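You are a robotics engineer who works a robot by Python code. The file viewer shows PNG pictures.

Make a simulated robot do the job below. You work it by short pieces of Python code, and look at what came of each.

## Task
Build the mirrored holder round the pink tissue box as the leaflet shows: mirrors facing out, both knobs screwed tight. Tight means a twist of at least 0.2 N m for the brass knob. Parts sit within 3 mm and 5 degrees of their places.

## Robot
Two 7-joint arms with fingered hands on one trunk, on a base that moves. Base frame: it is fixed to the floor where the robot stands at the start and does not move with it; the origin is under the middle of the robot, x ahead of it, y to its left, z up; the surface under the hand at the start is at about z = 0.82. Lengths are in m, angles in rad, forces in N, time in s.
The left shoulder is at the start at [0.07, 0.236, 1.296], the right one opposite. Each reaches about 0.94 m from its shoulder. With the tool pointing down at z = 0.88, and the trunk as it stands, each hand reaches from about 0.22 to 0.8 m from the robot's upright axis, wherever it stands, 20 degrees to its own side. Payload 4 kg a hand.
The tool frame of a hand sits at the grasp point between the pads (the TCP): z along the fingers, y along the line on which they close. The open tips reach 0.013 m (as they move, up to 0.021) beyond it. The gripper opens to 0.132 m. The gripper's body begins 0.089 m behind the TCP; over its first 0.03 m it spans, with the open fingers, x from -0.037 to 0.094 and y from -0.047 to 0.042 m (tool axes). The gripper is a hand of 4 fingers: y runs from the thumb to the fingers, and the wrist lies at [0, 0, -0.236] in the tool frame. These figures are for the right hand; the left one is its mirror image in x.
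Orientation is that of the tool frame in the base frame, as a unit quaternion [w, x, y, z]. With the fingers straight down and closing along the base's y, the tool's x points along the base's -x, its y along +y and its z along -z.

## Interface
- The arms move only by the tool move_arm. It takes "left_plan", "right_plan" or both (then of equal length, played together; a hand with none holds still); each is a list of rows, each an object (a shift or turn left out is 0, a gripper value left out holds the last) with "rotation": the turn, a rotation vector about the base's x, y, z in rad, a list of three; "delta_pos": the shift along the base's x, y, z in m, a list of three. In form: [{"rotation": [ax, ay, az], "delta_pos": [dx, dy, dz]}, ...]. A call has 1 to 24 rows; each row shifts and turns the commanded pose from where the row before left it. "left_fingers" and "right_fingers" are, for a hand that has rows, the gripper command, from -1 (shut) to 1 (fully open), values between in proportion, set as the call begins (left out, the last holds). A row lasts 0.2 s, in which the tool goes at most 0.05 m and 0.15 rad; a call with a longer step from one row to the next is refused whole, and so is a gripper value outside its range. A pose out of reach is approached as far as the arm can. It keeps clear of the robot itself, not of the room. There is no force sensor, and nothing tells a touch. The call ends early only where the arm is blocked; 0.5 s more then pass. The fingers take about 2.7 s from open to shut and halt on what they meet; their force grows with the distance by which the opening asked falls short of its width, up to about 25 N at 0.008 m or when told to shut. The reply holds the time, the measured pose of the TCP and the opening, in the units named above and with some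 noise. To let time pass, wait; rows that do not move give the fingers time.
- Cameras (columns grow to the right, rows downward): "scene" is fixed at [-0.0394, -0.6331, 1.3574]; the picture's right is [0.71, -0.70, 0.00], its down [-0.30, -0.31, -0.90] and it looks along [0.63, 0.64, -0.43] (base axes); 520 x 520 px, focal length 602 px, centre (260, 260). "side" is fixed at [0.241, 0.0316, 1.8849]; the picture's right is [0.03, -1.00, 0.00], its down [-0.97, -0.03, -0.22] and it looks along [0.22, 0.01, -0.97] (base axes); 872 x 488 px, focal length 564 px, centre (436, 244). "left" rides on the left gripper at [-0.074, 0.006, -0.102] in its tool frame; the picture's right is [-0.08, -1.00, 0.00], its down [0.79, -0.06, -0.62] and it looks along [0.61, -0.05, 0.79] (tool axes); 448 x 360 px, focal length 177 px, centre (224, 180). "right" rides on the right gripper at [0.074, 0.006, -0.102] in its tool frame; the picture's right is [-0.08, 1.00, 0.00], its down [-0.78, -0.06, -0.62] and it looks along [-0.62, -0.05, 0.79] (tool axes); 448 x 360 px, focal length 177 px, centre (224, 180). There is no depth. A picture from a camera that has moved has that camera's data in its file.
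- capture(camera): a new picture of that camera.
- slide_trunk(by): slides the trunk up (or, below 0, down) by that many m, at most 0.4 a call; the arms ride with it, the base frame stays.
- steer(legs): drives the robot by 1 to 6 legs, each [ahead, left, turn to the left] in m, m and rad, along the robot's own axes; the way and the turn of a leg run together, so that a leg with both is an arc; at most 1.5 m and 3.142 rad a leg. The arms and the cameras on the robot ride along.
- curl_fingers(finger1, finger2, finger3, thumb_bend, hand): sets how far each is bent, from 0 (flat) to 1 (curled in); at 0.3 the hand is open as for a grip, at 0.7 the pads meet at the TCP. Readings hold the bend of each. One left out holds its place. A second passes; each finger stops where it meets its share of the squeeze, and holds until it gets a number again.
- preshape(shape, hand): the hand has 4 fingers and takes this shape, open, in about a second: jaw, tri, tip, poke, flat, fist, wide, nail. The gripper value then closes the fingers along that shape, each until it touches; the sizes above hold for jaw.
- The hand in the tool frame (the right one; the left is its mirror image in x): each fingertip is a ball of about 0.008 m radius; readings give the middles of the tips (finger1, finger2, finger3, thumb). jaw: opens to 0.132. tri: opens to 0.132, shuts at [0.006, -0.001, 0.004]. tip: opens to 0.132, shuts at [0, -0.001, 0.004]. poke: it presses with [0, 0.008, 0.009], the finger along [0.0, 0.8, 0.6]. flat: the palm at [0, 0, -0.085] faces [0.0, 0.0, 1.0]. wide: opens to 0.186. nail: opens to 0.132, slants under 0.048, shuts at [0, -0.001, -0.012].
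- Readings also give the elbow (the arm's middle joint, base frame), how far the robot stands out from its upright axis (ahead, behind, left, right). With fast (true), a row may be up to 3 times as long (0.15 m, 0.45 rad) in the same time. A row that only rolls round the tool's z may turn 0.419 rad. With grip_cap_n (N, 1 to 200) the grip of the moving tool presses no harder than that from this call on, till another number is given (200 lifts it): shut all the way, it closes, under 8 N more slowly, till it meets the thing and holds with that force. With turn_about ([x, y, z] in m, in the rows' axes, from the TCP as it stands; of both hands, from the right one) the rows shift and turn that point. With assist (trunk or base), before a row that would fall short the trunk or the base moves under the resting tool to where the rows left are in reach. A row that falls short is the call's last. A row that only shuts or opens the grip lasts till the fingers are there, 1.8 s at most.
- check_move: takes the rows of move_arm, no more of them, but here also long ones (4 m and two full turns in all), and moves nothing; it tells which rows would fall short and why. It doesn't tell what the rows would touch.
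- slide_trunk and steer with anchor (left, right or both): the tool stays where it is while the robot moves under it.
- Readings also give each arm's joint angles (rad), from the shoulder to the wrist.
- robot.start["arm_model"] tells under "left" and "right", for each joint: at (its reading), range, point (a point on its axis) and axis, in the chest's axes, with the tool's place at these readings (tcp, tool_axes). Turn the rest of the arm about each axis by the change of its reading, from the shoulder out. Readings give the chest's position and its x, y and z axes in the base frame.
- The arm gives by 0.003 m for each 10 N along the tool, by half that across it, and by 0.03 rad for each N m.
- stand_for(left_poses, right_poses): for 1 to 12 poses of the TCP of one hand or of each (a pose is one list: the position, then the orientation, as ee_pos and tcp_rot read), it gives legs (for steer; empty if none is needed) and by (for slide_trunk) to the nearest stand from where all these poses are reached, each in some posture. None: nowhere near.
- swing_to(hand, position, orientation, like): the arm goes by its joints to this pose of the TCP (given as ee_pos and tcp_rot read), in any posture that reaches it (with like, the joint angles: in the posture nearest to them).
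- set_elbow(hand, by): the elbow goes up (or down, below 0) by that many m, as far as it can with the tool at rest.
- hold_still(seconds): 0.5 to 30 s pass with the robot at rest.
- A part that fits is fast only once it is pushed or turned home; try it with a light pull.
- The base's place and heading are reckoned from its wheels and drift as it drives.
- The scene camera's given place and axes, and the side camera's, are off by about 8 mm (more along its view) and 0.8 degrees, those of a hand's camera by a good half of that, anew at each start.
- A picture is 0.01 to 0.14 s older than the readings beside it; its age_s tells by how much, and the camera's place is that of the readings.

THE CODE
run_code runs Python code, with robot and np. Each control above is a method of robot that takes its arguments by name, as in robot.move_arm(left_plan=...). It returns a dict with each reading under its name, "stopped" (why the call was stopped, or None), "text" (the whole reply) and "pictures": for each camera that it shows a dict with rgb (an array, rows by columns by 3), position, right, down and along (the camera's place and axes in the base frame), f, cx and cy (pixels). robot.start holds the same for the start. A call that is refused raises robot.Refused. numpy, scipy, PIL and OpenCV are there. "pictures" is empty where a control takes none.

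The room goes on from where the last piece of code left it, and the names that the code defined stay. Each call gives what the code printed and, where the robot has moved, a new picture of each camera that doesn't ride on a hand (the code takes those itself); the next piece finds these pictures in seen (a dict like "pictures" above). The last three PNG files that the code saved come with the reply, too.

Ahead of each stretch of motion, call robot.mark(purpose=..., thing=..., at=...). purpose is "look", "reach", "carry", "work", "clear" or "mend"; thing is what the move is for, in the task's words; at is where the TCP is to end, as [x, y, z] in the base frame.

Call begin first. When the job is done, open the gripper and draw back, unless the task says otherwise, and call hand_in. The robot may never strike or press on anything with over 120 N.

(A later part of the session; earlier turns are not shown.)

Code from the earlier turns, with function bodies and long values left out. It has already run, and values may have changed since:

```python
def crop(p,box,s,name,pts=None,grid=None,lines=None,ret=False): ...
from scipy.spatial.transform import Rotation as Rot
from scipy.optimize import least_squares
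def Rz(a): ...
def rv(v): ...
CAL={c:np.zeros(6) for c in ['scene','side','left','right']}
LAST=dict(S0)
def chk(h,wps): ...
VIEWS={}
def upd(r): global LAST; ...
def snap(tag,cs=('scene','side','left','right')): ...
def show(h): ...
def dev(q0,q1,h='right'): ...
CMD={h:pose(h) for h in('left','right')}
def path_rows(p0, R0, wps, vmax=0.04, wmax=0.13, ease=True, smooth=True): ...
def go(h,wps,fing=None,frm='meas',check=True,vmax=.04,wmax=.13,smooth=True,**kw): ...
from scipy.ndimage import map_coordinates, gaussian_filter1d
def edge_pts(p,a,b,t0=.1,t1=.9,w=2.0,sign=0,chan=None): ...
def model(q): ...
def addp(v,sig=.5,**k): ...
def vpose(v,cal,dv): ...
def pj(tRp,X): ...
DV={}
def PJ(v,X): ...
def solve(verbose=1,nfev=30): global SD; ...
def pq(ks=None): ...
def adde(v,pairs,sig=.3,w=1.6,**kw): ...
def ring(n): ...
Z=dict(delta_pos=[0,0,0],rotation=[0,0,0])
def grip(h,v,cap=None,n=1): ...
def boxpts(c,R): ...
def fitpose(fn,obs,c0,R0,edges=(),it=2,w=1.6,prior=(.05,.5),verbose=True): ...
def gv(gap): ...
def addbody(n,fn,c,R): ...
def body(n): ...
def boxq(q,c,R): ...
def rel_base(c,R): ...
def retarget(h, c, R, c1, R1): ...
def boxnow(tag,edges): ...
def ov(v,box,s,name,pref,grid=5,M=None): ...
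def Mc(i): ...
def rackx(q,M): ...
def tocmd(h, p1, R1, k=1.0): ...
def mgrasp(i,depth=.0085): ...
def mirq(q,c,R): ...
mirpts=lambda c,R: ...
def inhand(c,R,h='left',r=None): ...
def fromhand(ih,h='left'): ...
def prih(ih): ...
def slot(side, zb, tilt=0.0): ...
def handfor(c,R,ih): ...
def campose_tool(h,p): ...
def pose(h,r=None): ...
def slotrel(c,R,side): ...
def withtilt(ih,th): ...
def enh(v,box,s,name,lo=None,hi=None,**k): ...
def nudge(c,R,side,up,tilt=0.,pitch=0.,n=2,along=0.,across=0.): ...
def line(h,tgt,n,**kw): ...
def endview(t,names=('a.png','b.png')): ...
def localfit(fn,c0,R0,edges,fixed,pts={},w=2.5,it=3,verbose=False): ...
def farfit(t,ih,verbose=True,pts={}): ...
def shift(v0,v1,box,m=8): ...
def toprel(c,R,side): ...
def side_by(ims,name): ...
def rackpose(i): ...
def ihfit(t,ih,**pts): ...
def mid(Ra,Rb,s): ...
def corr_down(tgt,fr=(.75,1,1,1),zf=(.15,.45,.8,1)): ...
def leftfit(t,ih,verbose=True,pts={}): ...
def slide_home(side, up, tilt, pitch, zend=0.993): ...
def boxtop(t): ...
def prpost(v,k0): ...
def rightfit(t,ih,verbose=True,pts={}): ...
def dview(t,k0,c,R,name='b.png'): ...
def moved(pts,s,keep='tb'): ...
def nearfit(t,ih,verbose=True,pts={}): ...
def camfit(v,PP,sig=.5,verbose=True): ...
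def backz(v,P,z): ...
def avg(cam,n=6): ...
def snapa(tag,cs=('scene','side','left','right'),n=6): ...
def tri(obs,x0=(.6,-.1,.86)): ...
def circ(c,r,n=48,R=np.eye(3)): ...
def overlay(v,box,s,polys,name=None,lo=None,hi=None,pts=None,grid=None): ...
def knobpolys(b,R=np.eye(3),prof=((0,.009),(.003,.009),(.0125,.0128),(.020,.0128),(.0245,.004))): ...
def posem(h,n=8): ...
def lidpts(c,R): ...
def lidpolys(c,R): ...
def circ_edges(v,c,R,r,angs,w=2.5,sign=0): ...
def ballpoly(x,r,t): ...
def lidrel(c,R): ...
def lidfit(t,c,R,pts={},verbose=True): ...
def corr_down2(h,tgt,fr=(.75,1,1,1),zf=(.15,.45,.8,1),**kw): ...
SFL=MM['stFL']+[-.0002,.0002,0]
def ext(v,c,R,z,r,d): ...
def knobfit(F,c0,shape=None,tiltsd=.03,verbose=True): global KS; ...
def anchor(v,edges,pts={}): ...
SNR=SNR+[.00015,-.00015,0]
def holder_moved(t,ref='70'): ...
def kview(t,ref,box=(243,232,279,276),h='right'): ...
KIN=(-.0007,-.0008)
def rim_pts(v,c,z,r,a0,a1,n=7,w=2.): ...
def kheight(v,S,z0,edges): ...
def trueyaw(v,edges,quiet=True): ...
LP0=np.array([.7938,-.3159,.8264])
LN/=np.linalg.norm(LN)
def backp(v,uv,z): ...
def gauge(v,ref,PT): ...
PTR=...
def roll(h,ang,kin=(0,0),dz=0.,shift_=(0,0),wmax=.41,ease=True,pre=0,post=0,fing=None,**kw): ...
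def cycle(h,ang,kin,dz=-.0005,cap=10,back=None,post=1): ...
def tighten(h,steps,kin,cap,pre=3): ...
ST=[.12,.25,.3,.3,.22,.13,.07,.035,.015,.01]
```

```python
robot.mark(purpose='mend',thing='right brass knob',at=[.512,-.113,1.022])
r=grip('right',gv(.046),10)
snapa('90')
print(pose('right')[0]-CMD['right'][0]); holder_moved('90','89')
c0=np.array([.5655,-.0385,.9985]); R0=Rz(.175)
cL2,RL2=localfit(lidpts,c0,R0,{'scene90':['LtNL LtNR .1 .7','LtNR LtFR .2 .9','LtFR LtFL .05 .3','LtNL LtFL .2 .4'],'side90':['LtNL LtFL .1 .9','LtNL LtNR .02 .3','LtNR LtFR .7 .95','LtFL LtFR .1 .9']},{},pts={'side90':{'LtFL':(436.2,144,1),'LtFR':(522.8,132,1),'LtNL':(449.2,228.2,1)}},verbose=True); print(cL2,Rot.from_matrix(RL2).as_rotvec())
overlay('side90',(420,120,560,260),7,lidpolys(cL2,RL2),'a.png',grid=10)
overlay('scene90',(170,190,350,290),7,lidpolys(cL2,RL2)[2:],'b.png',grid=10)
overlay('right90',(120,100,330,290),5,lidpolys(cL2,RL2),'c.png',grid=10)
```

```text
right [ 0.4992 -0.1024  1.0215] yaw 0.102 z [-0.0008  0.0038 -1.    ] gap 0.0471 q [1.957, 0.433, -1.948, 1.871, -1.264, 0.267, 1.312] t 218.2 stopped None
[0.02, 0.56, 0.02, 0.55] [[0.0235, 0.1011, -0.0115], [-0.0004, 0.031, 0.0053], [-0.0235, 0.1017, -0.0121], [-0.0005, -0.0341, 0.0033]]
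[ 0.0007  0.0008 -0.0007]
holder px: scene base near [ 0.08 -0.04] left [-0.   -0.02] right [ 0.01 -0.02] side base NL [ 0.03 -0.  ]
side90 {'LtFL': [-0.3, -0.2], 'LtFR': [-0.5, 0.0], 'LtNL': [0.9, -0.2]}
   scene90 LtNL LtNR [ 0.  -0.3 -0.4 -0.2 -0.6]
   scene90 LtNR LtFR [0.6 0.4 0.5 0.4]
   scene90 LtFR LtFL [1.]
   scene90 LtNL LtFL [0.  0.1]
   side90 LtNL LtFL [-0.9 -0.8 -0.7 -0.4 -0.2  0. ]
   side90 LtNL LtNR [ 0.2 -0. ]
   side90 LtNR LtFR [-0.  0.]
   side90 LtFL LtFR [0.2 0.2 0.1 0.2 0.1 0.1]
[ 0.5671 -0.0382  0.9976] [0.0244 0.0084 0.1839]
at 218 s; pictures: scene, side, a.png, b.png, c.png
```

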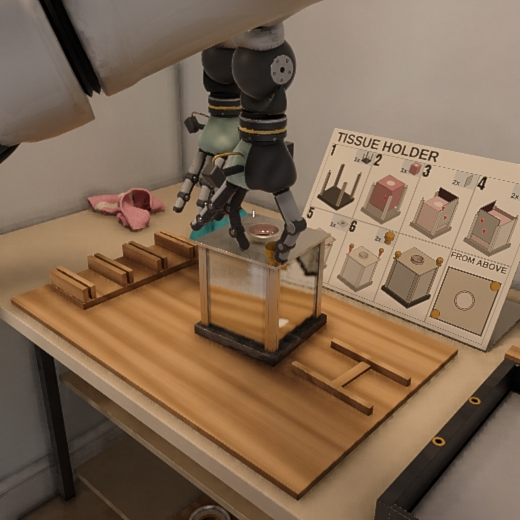

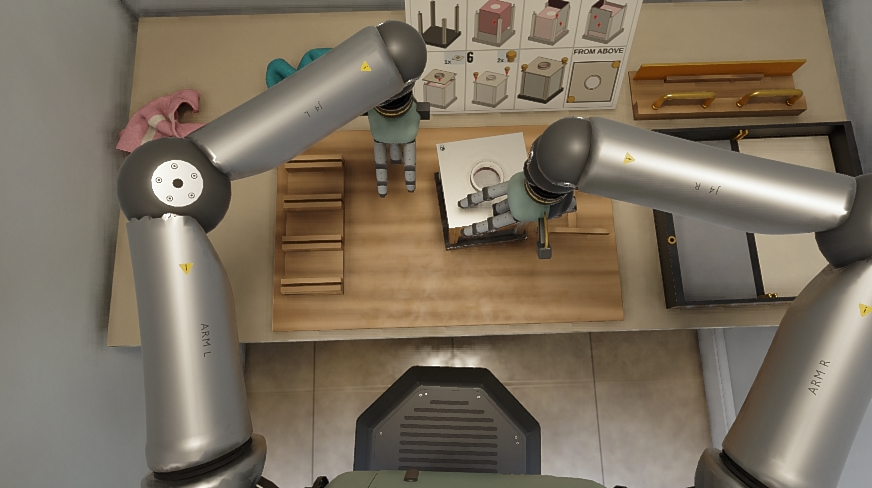

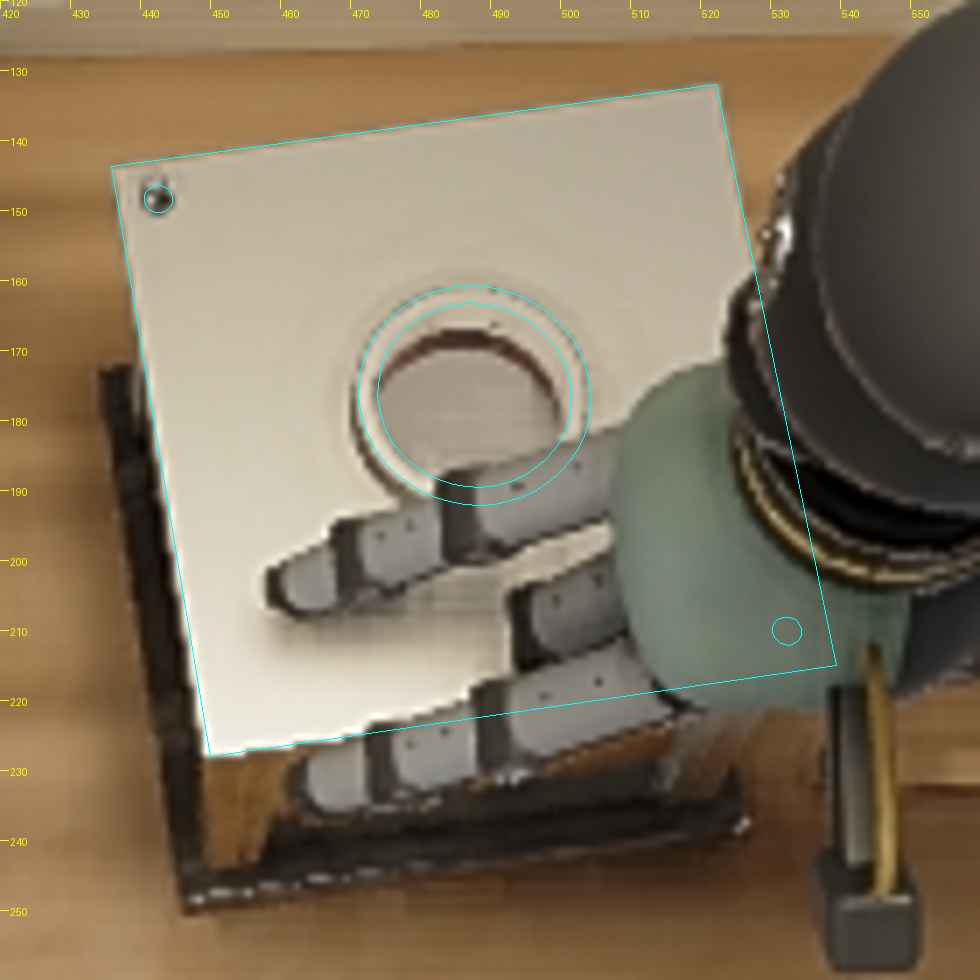

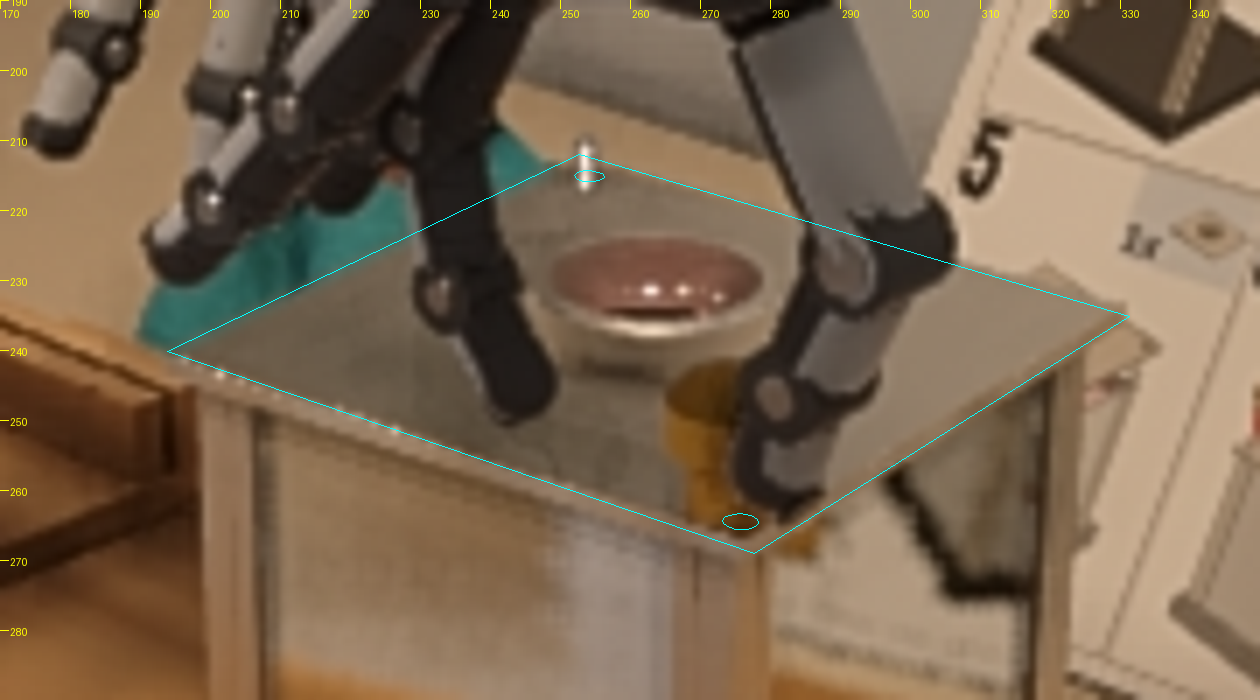

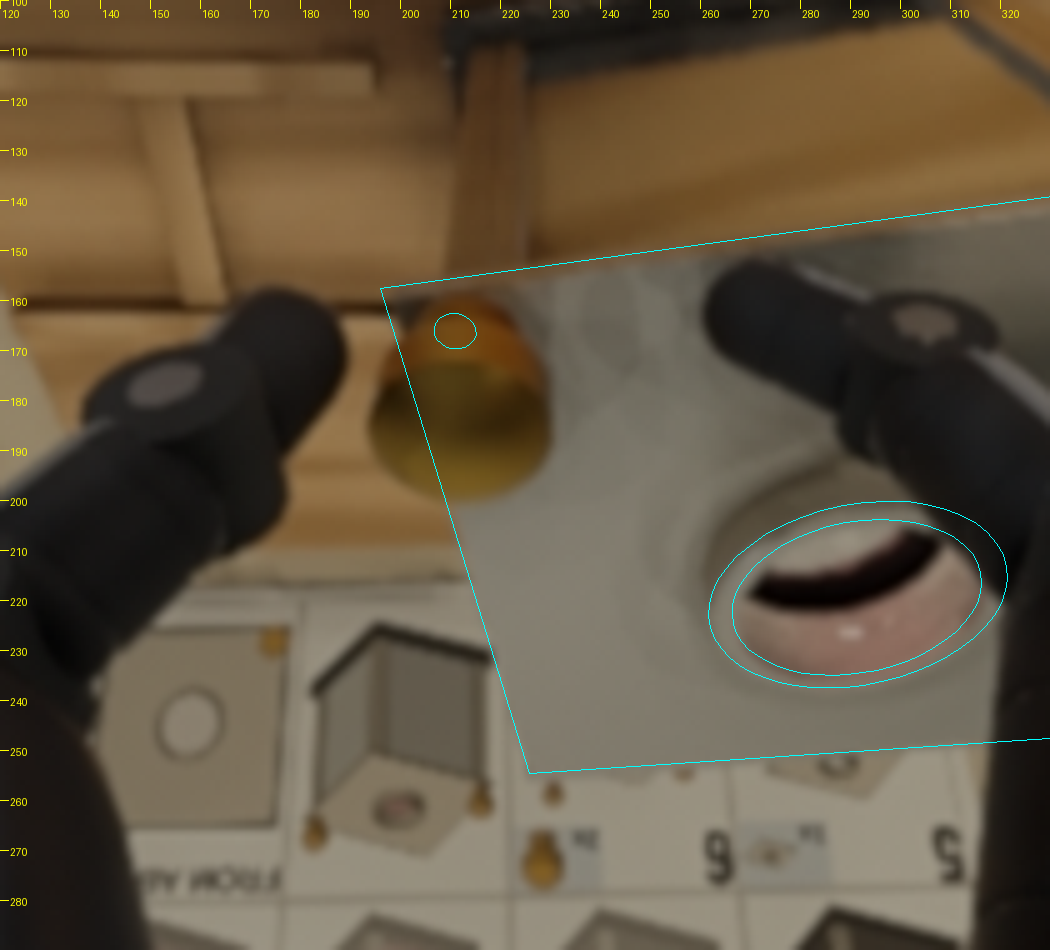

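```python
def planarfit(x0,edges,pts={},verbose=True):
    x=np.array(x0,float)
    def M_(x): return lidpts(np.array([x[0],x[1],.9985]),Rz(x[2]))
    def res(x,E):
        M=M_(x); r=[]
        for v,a,b,P in E:
            A,B=PJ(v,[M[a],M[b]]); d=(B-A)/np.linalg.norm(B-A); r.append((P-A)@np.array([-d[1],d[0]])/.3)
        for v,o in pts.items():
            for k,u in o.items(): r.append((PJ(v,M[k])[0]-np.array(u))/.7)
        return np.concatenate(r)
    if pts: x=least_squares(res,x,args=([],),x_scale=.01).x
    for it in range(3):
        M=M_(x); E=[]
        for v,es in edges.items():
            for e in es:
                e=e.split(); P=edge_pts(VIEWS[v][1],*PJ(v,[M[e[0]],M[e[1]]]),float(e[2]),float(e[3]),w=1.5)
                if len(P): E.append((v,e[0],e[1],P))
        x=least_squares(res,x,args=(E,),x_scale=.01,loss='soft_l1').x
    if verbose: print(x,(res(x,E)*.3).round(1))
    return x
xo=planarfit([.5585,-.0325,.076],{'scene70':['LtNL LtNR .1 .9','LtNR LtFR .1 .9','LtFR LtFL .1 .9'],'side70':['LtNL LtFL .1 .9','LtNL LtNR .1 .9','LtNR LtFR .1 .9','LtFL LtFR .1 .9']})
xn=planarfit([.567,-.038,.18],{'scene90':['LtNL LtNR .1 .7','LtNR LtFR .3 .9','LtFR LtFL .05 .3'],'side90':['LtNL LtFL .1 .9','LtNL LtNR .02 .12','LtNR LtFR .7 .95','LtFL LtFR .1 .9']},{'side90':{'LtFL':(436.2,144),'LtFR':(522.8,132),'LtNL':(449.2,228.2)},'scene90':{'LtNR':(276,267.3)}})
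def carry(P): return np.array([xn[0],xn[1],0])+Rz(xn[2]-xo[2])@(P-np.array([xo[0],xo[1],0]))
SNR0,SFL0=SNR.copy(),SFL.copy()
print('NR',carry(SNR0),'FL',carry(SFL0),SFL0,'FL stud px',shift('scene70','scene90',(249,206,259,218)),shift('side70','side90',(439,144,447,152)))
pv,Rv=pose('right','90'); DV.pop('right90',None)
k=backz('right90',(212.2,186.6),1.023)[0]; print('knob by hand cam',k,Rv.T@(k-pv))
pv,Rv=pose('right','88'); DV.pop('right88',None)
k8=backz('right88',(226.5,170),1.023)[0]; print('before',k8,Rv.T@(k8-pv))
```

```text
[ 0.5584 -0.0324  0.0747] [-0.5 -0.7 -0.6 -0.4 -0.6 -0.9  0.1  0.  -0.   0.   0.2  0.  -0.1 -0.1 -0.2  0.1 -0.3  0.   0.2 -0.   0.1  0.1  0.4 -0.1  0.2 -0.1  0.1 -0.1 -0.  -0.1 -0.1
 -0.1 -0.1 -0.2 -0.2  0.1  0.3  0.1  0.3  0.1  0.3]
[ 0.5663 -0.0375  0.1736] [-0.5 -0.6 -0.6 -0.2 -0.2 -0.1  0.4 -0.1 -0.  -0.  -0.   0.   0.2  0.3  0.1 -0.  -0.2 -0.3  0.2  0.2  0.1  0.1  0.1  0.1 -0.1 -0.1 -0.   0.  -0.1  0.1  0.1
  0.1]
NR [ 0.5138 -0.1121  1.0082] FL [0.6194 0.0386 1.0082] [0.6188 0.0381 1.0082] FL stud px [0.024  0.0875] [-0.4366 -0.2846]
knob by hand cam [ 0.5147 -0.1117  1.023 ] [-0.0144 -0.0108 -0.0016]
before [ 0.4997 -0.0999  1.023 ] [-0.0017  0.0003 -0.0006]
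at 218 s; pictures: none, as the robot has not moved
```

```python
SNR,SFL=carry(SNR0),carry(SFL0); cL=np.array([xn[0],xn[1],.9985]); RLf=Rz(xn[2])
p,R=CMD['right']; off=R@[KIN[0],KIN[1],0]; off[2]=0
p1=p+off+[.0145,-.0102,0]-Rz(.6)@off; R1=Rz(.6)@R
r=go('right',[(p1,R1)],frm='cmd',wmax=.14)
snapa('91',('scene','right'))
side_by([enh('right88',(180,125,275,200),7,None,lo=0,hi=170,grid=5,ret=True),enh('right91',(180,125,275,200),7,None,lo=0,hi=170,grid=5,ret=True)],'a.png')
crop(VIEWS['right91'][1],(0,0,448,360),2.5,'b.png',grid=20)
print(LAST['right_fingertips'])
```

```text
6 rows; err mm [-0.2716 -0.0227 -2.0949] mrad [-5.4473 -0.8381  0.7613]
right [ 0.5125 -0.114   1.0201] yaw 0.7008 z [-0.0018 -0.0021 -1.    ] gap 0.0466 q [2.005, 0.422, -2.035, 1.833, -1.204, 0.309, 0.672] t 219.8 stopped None
[[0.0235, 0.1011, -0.0115], [-0.0004, 0.031, 0.0053], [-0.0235, 0.1017, -0.0121], [-0.0004, -0.033, 0.0027]]
at 220 s; pictures: scene, side, a.png, b.png
```

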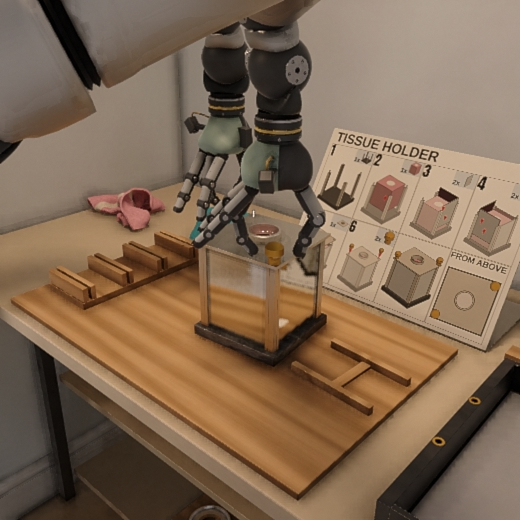

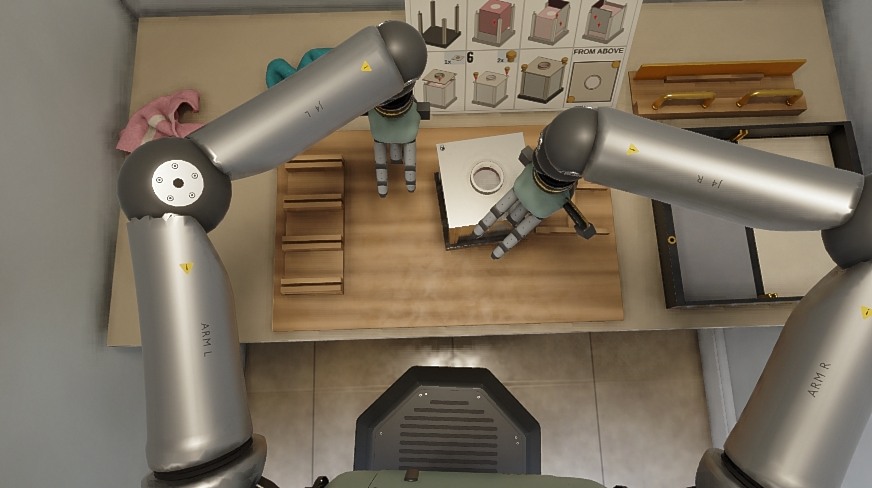

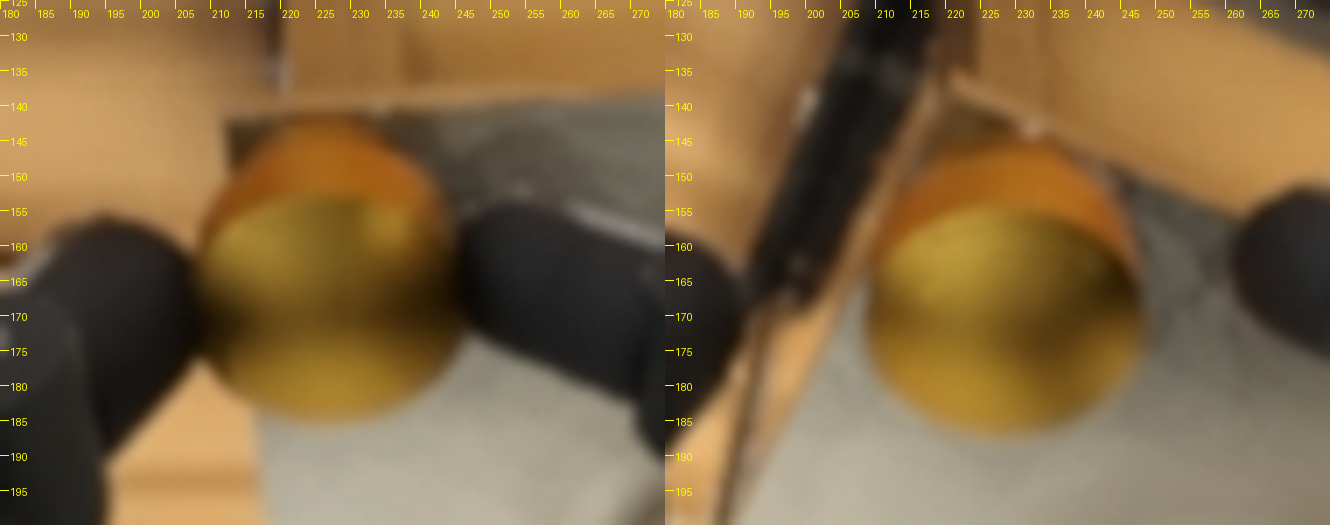

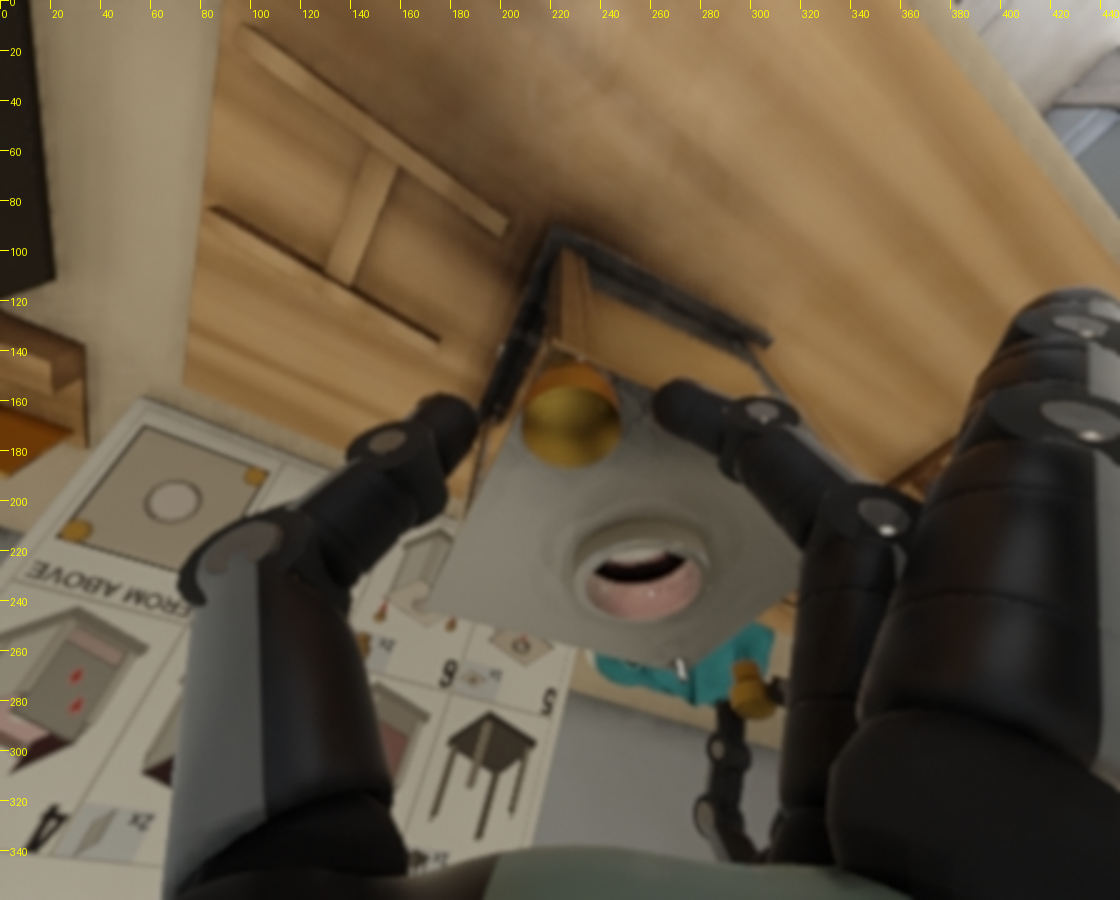

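```python
robot.mark(purpose='work',thing='right brass knob',at=[float(SNR[0]),float(SNR[1]),1.021])
p,R=CMD['right']; d=R@[0,.0016,0]; d[2]=.0004
r=upd(robot.move_arm(right_plan=[dict(delta_pos=d.tolist(),rotation=[0,0,0])]+[Z]*3,right_fingers=gv(.016),grip_cap_n=18)); CMD['right']=(p+d,R)
show('right'); print(r['right_fingertips'],pose('right')[0]-CMD['right'][0])
snapa('92',('scene','side','right')); holder_moved('92','90')
side_by([enh('right88',(180,125,275,200),7,None,lo=0,hi=170,grid=5,ret=True),enh('right92',(180,125,275,200),7,None,lo=0,hi=170,grid=5,ret=True)],'a.png')
def photo(v,ref,PT,x0=np.zeros(6),verbose=True):
    # camera motion from ref to v by direct matching of plane patches
    t,R,p=vpose(ref,CAL,DV); A=gaussian_filter(VIEWS[ref][1]['rgb'].astype(float).mean(2),.7); B=gaussian_filter(VIEWS[v][1]['rgb'].astype(float).mean(2),.7); D=[]
    for b,z in PT:
        yy,xx=np.mgrid[b[1]:b[3],b[0]:b[2]]; d=(R@np.array([(xx.ravel()+.5-p['cx'])/p['f'],(yy.ravel()+.5-p['cy'])/p['f'],np.ones(xx.size)])).T
        s=((LP0-t)@LN)/(d@LN) if z=='leaf' else (z-t[2])/d[:,2]; a=A[yy,xx].ravel(); D.append((t+d*s[:,None],(a-a.mean())/a.std()))
    def f(x,img):
        r=[]
        for X,a in D:
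            U=pj((t+x[:3],rv(x[3:])@R,p),X); b=map_coordinates(img,[U[:,1]-.5,U[:,0]-.5],order=1,mode='nearest'); r.append((b-b.mean())/b.std()-a)
        return np.r_[np.concatenate(r),(x-x0)[:3]/.003,(x-x0)[3:]/.02]
    x=np.array(x0,float)
    for img in(gaussian_filter(B,1.5),B): x=least_squares(f,x,args=(img,),x_scale=.003,diff_step=None,loss='soft_l1',f_scale=.3,jac='3-point').x
    if verbose: print(v,'vs',ref,'cam shift mm',(1e3*x[:3]).round(2),'turn mrad',(1e3*x[3:]).round(1),'rms',np.sqrt(np.mean(f(x,B)**2)).round(3))
    return x
from scipy.ndimage import gaussian_filter
PT2=[((92,6,130,40),.848),((140,50,170,80),.848),((185,75,210,100),.848),((120,100,150,128),.848),((80,76,104,96),.848),((30,165,70,240),'leaf'),((70,165,112,200),'leaf'),((12,244,62,335),'leaf'),((168,282,212,338),'leaf'),((174,258,224,286),'leaf'),((6,95,30,125),.87)]
crop(VIEWS['right92'][1],(0,0,448,360),2.5,'b.png',grid=20,lines=[l for b,z in PT2 for l in(((b[0],b[1]),(b[2],b[1])),((b[2],b[1]),(b[2],b[3])),((b[2],b[3]),(b[0],b[3])),((b[0],b[3]),(b[0],b[1])))])
photo('right91','right92',PT2)
```

```text
right [ 0.5115 -0.1122  1.0209] yaw 0.7006 z [-0.0034 -0.0018 -1.    ] gap 0.0235 q [2.004, 0.421, -2.032, 1.834, -1.206, 0.307, 0.679] t 221.0 stopped None
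[[0.0235, 0.0926, -0.0036], [0.0, 0.017, 0.0042], [-0.0235, 0.0954, -0.0075], [-0.0001, -0.021, 0.0027]] [-0.0002  0.0006 -0.0017]
holder px: scene base near [-0.04 -0.12] left [ 0.   -0.02] right [-0.    0.02] side base NL [-0.02 -0.03]
right91 vs right92 cam shift mm [ 1.29 -1.75 -0.36] turn mrad [-0.  -1.6 -2.1] rms 0.119
at 221 s; pictures: scene, side, a.png, b.png
```

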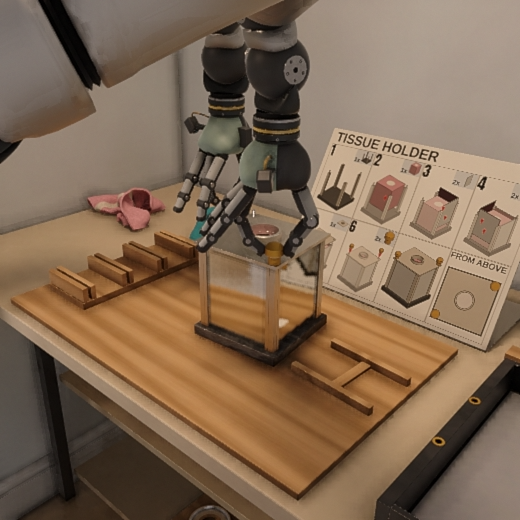

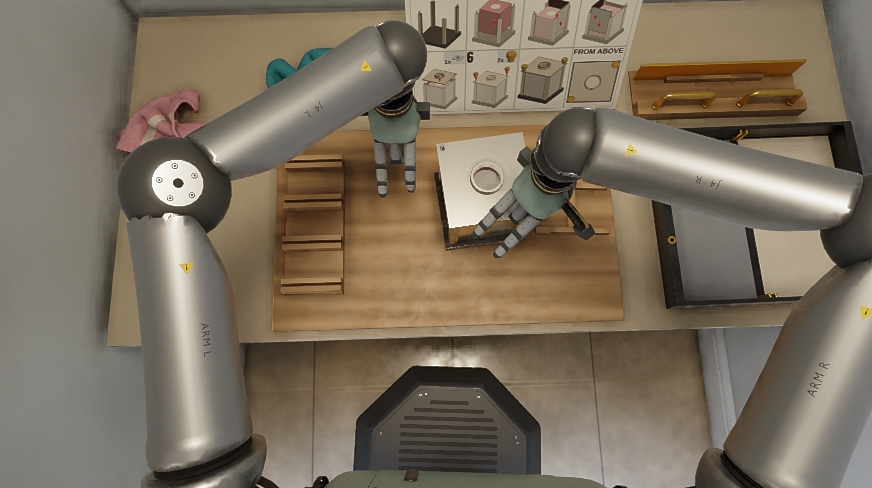

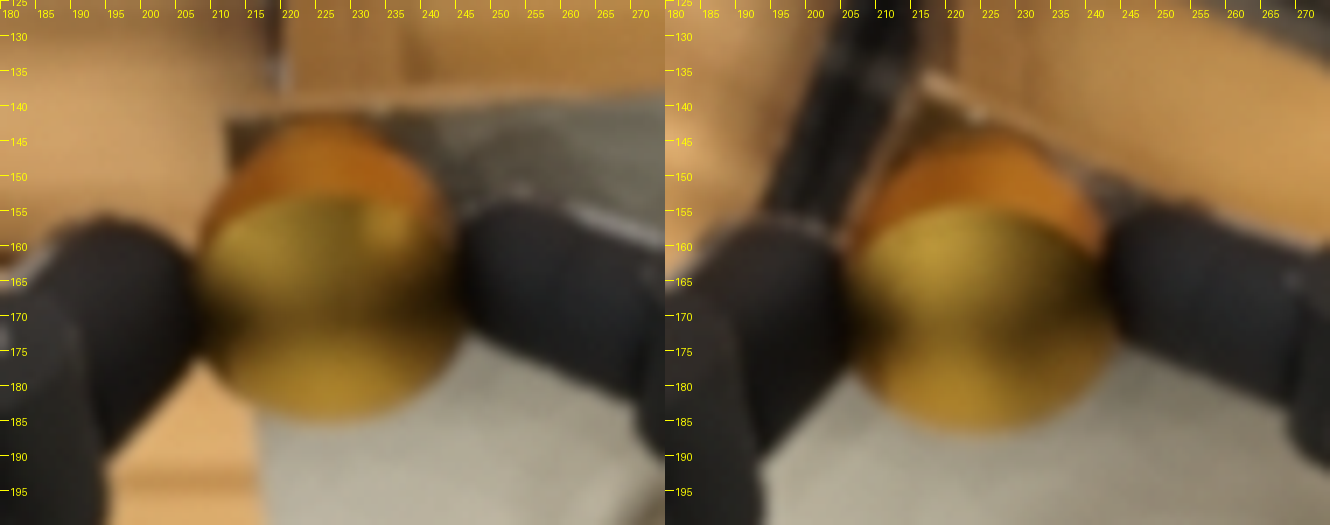

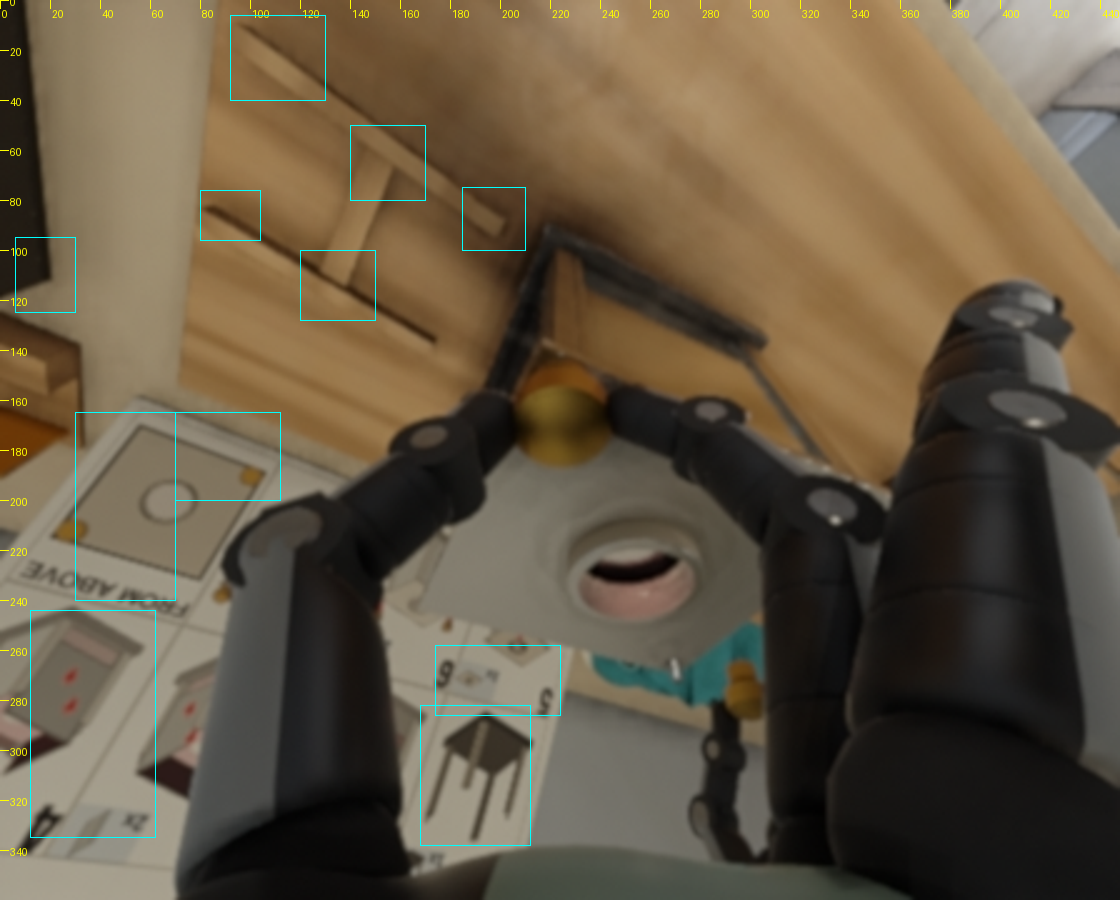

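```python
PT2=[((92,8,130,40),.848),((140,50,170,80),.848),((180,75,205,100),.848),((120,100,150,128),.848),((80,76,104,96),.848),((24,170,64,240),'leaf'),((64,165,100,198),'leaf'),((8,244,50,335),'leaf'),((168,282,212,338),'leaf'),((174,262,224,286),'leaf'),((6,95,30,125),.87)]
KIN=(-.0003,-.0015)
def slowturn(h,steps,kin,post=0,**kw):
    p,R=CMD[h]; off=R@[kin[0],kin[1],0]; off[2]=0; ang=-sum(steps)
    r=upd(robot.move_arm(**{h+'_plan':[dict(delta_pos=[0,0,0],rotation=[0,0,-s]) for s in steps]+[Z]*post},turn_about=off.tolist(),**kw))
    CMD[h]=(p+off-Rz(ang)@off,Rz(ang)@R); pm,Rm=pose(h)
    print('t',r['clock'],'gap',r[h+'_finger_gap'],'q7',r[h+'_joint angles'][6],'err mm',(1e3*(pm-CMD[h][0])).round(1),'mrad',(1e3*Rot.from_matrix(Rm@CMD[h][1].T).as_rotvec()).round(1),r[h+'_fingertips'],r['stopped'])
def lag(v,ref,PT,ang,axis):
    t,_,_=vpose(ref,CAL,DV); a=np.array([axis[0],axis[1],t[2]])
    x=photo(v,ref,PT,np.r_[a+Rz(ang)@(t-a)-t,0,0,ang],verbose=False)
    print(v,'lag mrad %.1f'%(1e3*(x[5]-ang)),'tilt',(1e3*x[3:5]).round(1),'axis shift mm',(1e3*(t+x[:3]+rv(x[3:])@(np.array([a[0],a[1],1.017])-t)-[a[0],a[1],1.017])).round(2)); return x
slowturn('right',[.025,.025,.02,.01],KIN)
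snapa('93',('scene','side','right')); holder_moved('93','90')
lag('right93','right92',PT2,-.08,SNR)
side_by([enh('right92',(180,125,275,200),7,None,lo=0,hi=170,grid=5,ret=True),enh('right93',(180,125,275,200),7,None,lo=0,hi=170,grid=5,ret=True)],'a.png')
```

```text
t 222.1 gap 0.0234 q7 0.75 err mm [-0.5  1.2 -1.3] mrad [-5.1  1.1  4.3] [[0.0231, 0.0814, 0.0027], [0.0, 0.017, 0.0042], [-0.0226, 0.0774, 0.0027], [-0.0001, -0.021, 0.0027]] None
holder px: scene base near [-0.04 -0.14] left [-0.   -0.03] right [0.   0.03] side base NL [-0.03 -0.02]
right93 lag mrad 8.0 tilt [-2.4  0.5] axis shift mm [-0.1  -0.61  0.3 ]
at 222 s; pictures: scene, side, a.png
```

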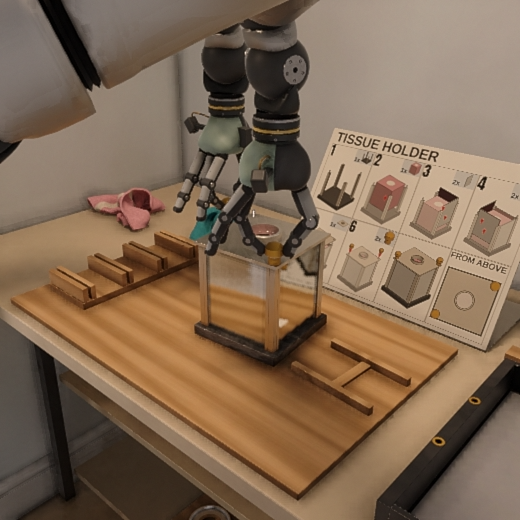

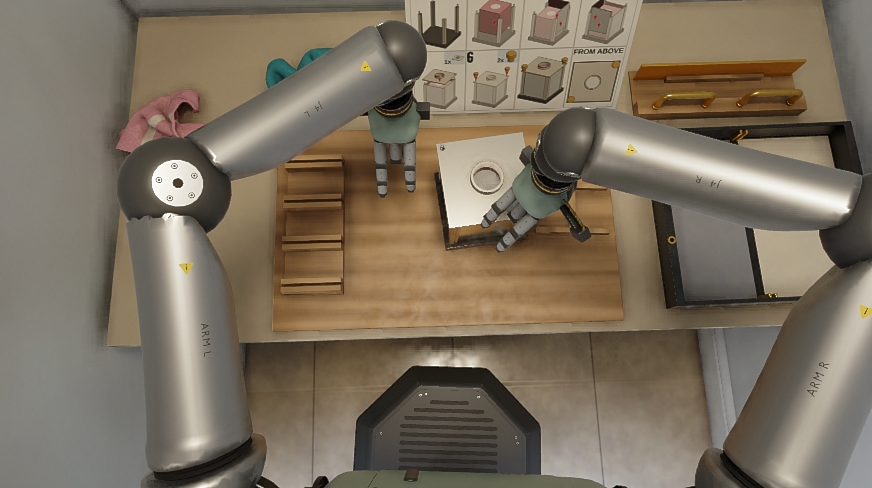

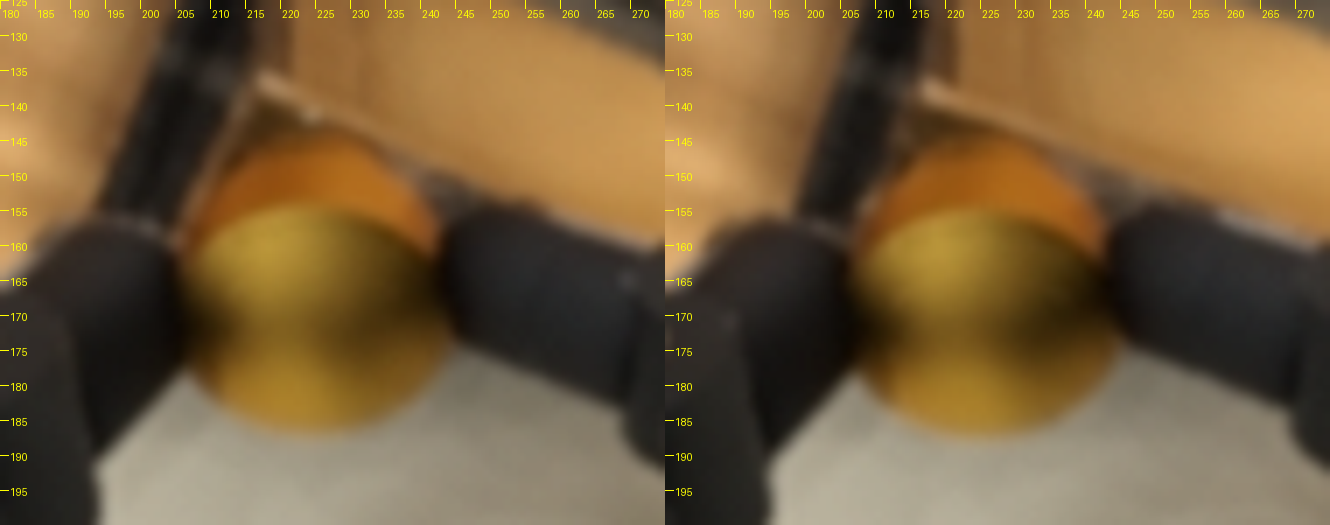

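```python
slowturn('right',[.025,.025,.02,.01],KIN,post=1)
snapa('94',('scene','side','right')); holder_moved('94','90')
lag('right94','right92',PT2,-.16,SNR); lag('right94','right93',PT2,-.08,SNR)
side_by([enh('right93',(180,125,275,200),7,None,lo=0,hi=170,grid=5,ret=True),enh('right94',(180,125,275,200),7,None,lo=0,hi=170,grid=5,ret=True)],'a.png')
```

```text
t 223.3 gap 0.0233 q7 0.831 err mm [-1.2  1.4 -1.5] mrad [-2.8  1.5  7.1] [[0.0234, 0.0778, 0.0037], [0.0, 0.017, 0.0042], [-0.0226, 0.0774, 0.0027], [-0.0001, -0.021, 0.0027]] None
holder px: scene base near [-0.07 -0.12] left [-0.01 -0.02] right [0.01 0.01] side base NL [-0.02 -0.03]
right94 lag mrad 9.4 tilt [-0.9  6.5] axis shift mm [ 0.32 -0.07  2.64]
right94 lag mrad 2.2 tilt [ 3.9 -0.2] axis shift mm [-0.29 -0.4   0.57]
at 223 s; pictures: scene, side, a.png
```

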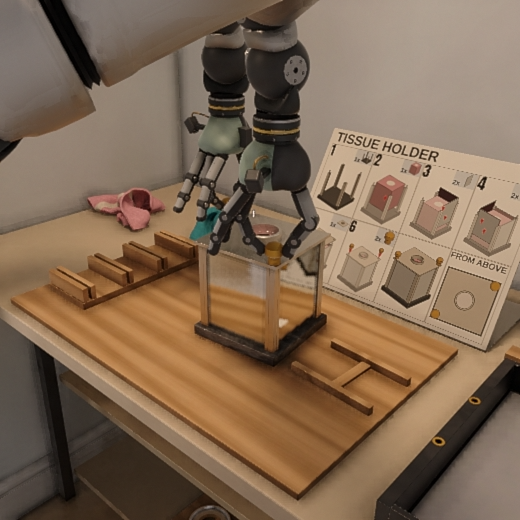

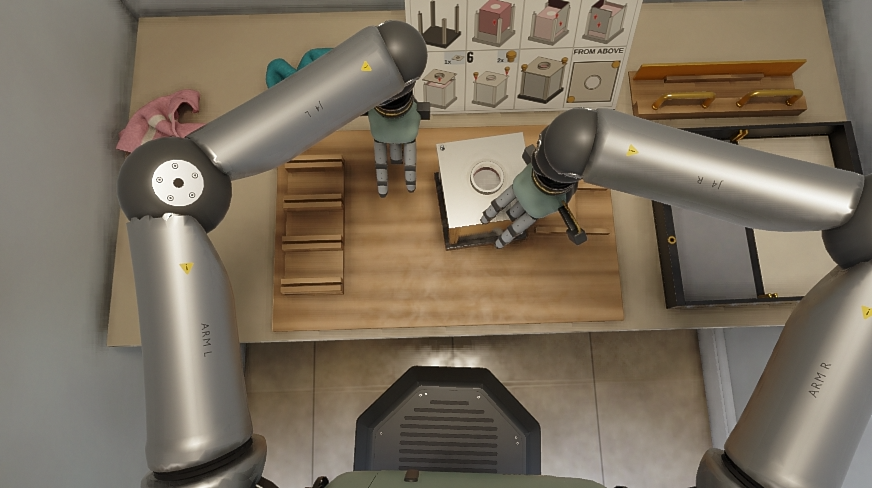

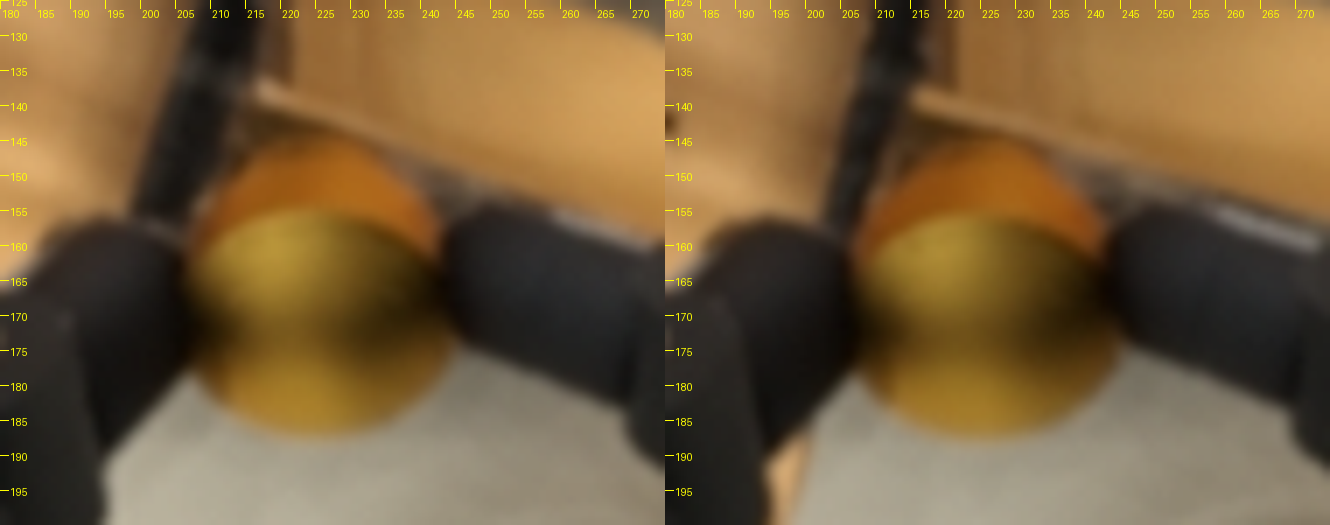

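```python
robot.mark(purpose='clear',thing='right brass knob',at=[float(SNR[0]),float(SNR[1]),1.06])
r=grip('right',gv(.040))
snapa('95',('scene','side','right')); holder_moved('95','90')
PT3=[((108,2,146,30),.848),((152,44,182,74),.848),((186,72,210,98),.848),((128,88,158,116),.848),((88,62,116,84),.848),((44,152,84,212),'leaf'),((84,152,124,186),'leaf'),((16,228,62,318),'leaf'),((186,280,236,336),'leaf'),((190,258,240,280),'leaf'),((10,70,44,104),.87)]
crop(VIEWS['right95'][1],(0,0,448,360),2.5,'b.png',grid=20,lines=[l for b,z in PT3 for l in(((b[0],b[1]),(b[2],b[1])),((b[2],b[1]),(b[2],b[3])),((b[2],b[3]),(b[0],b[3])),((b[0],b[3]),(b[0],b[1])))])
photo('right94','right95',PT3); gauge('right94','right95',PT3)
print(1e3*Rot.from_matrix(pose('right')[1]@CMD['right'][1].T).as_rotvec())
```

```text
right [ 0.5111 -0.111   1.0207] yaw 0.5431 z [-0.002   0.0006 -1.    ] gap 0.0412 q [2.002, 0.424, -2.03, 1.836, -1.204, 0.305, 0.838] t 225.0 stopped None
[0.02, 0.58, 0.03, 0.58] [[0.0225, 0.1014, -0.0106], [-0.0004, 0.0283, 0.0045], [-0.0232, 0.1008, -0.0091], [-0.0002, -0.0295, 0.0034]]
holder px: scene base near [-0.07 -0.12] left [-0.01 -0.01] right [0.01 0.02] side base NL [-0.01 -0.  ]
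right94 vs right95 cam shift mm [-0.05 -0.63 -0.51] turn mrad [-0.3 -1.   9. ] rms 0.09
right94 vs right95 cam shift mm [ 0.67 -0.33  1.02] turn mrad [-0.8  2.8  8.5] +- 0.5 max res px 4.41
[-3.0774 -0.0619  3.1087]
at 225 s; pictures: scene, side, b.png
```

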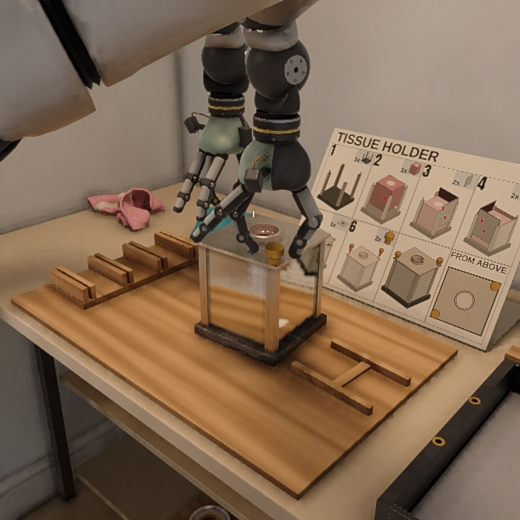

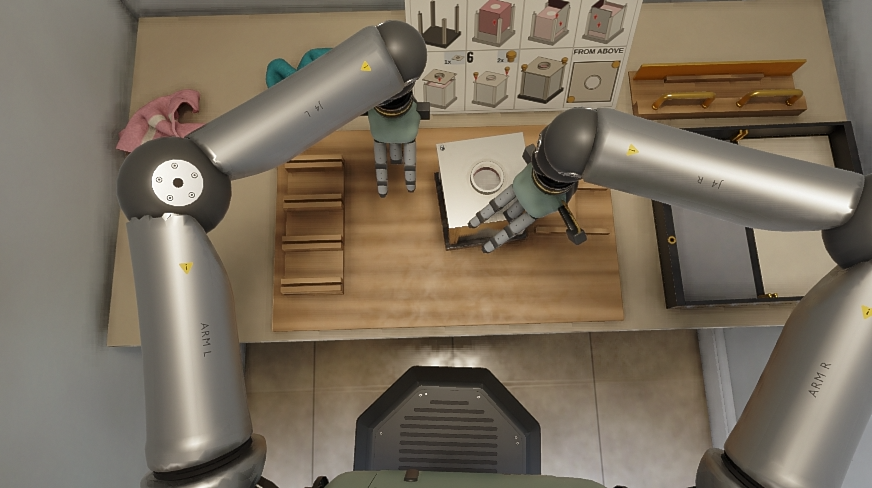

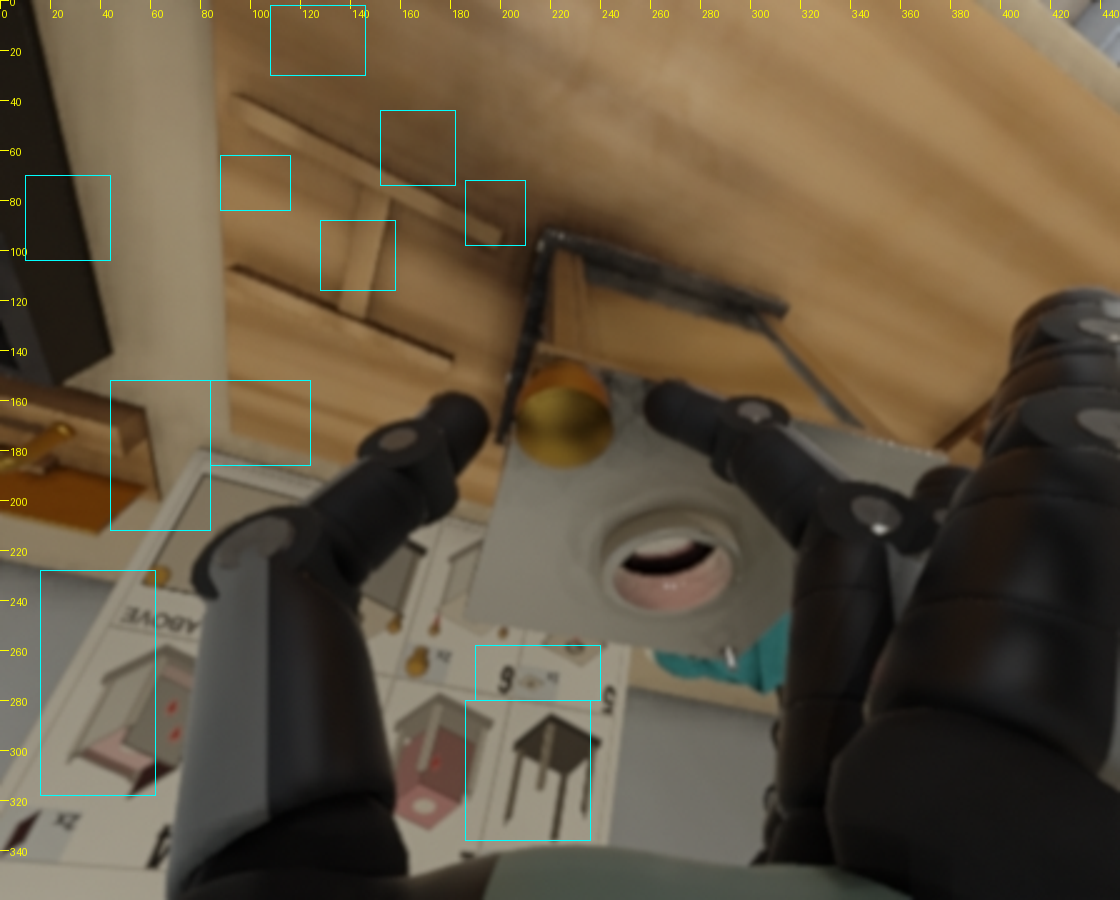

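```python
PT3=[((88,32,124,62),.848),((134,66,170,96),.848),((180,82,206,104),.848),((126,110,184,150),.848),((88,102,116,124),.848),((44,216,72,256),'leaf'),((24,256,66,322),'leaf'),((186,280,236,336),'leaf'),((160,256,240,280),'leaf'),((14,110,50,150),.87),((160,282,196,334),'leaf')]
photo('right94','right95',PT3); gauge('right94','right95',PT3)
p,R=CMD['right']; rest=np.array([.48,-.33,1.09])
robot.mark(purpose='clear',thing='right brass knob',at=rest.tolist())
r=go('right',[(p+[0,0,.04],R),(np.array([.50,-.19,1.085]),R),(rest,R)],fing=1,frm='cmd',vmax=.045)
snapa('96')
xn=planarfit(xn,{'scene96':['LtNL LtNR .1 .8','LtNR LtFR .15 .9','LtFR LtFL .05 .8'],'side96':['LtNL LtFL .1 .9','LtNL LtNR .1 .85','LtNR LtFR .15 .9','LtFL LtFR .1 .9']})
cL=np.array([xn[0],xn[1],.9985]); RLf=Rz(xn[2]); print('FL',carry(SFL0),'hole',lidpts(cL,RLf)['LhFL'])
crop(VIEWS['scene96'][1],(170,170,350,380),5,'a.png',grid=10)
side_by([crop(VIEWS['scene96'][1],(244,204,264,224),24,None,grid=2,ret=True,pts=PJ('scene96',[SFL,SFL-[0,0,.0097]])),crop(VIEWS['side96'][1],(432,138,452,158),24,None,grid=2,ret=True,pts=PJ('side96',[SFL,SFL-[0,0,.0097]])),crop(VIEWS['left96'][1],(202,218,226,242),20,None,grid=2,ret=True)],'b.png')
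```

```text
right94 vs right95 cam shift mm [ 0.02 -0.88 -0.42] turn mrad [ 0.4 -0.9  9. ] rms 0.167
right94 vs right95 cam shift mm [ 0.29 -0.65  0.09] turn mrad [0.3 0.6 8.7] +- 0.5 max res px 1.03
8 rows; err mm [ 0.0995 -0.1091 -0.9549] mrad [-1.6014  1.3027  1.3534]
right [ 0.4801 -0.3301  1.089 ] yaw 0.5413 z [-0.0034  0.0021 -1.    ] gap 0.1315 q [2.34, 0.934, -2.253, 1.97, -1.375, 0.382, 0.379] t 227.3 stopped None
[ 0.5664 -0.0374  0.1749] [-0.5 -0.6 -0.6 -0.6 -0.9 -0.8  0.8  0.3 -1.2  0.1 -0.2 -0.2 -0.3  0.   0.   0.   0.1  0.3  0.4  0.1 -0.   0.   0.  -0.   0.1 -0.1 -0.2 -0.2 -0.2 -0.2 -0.1
  0.2  0.1  0.1  0.2  0.1  0.2]
FL [0.6194 0.0388 1.0082] hole [0.6191 0.0379 0.9985]
at 227 s; pictures: scene, side, a.png, b.png
```

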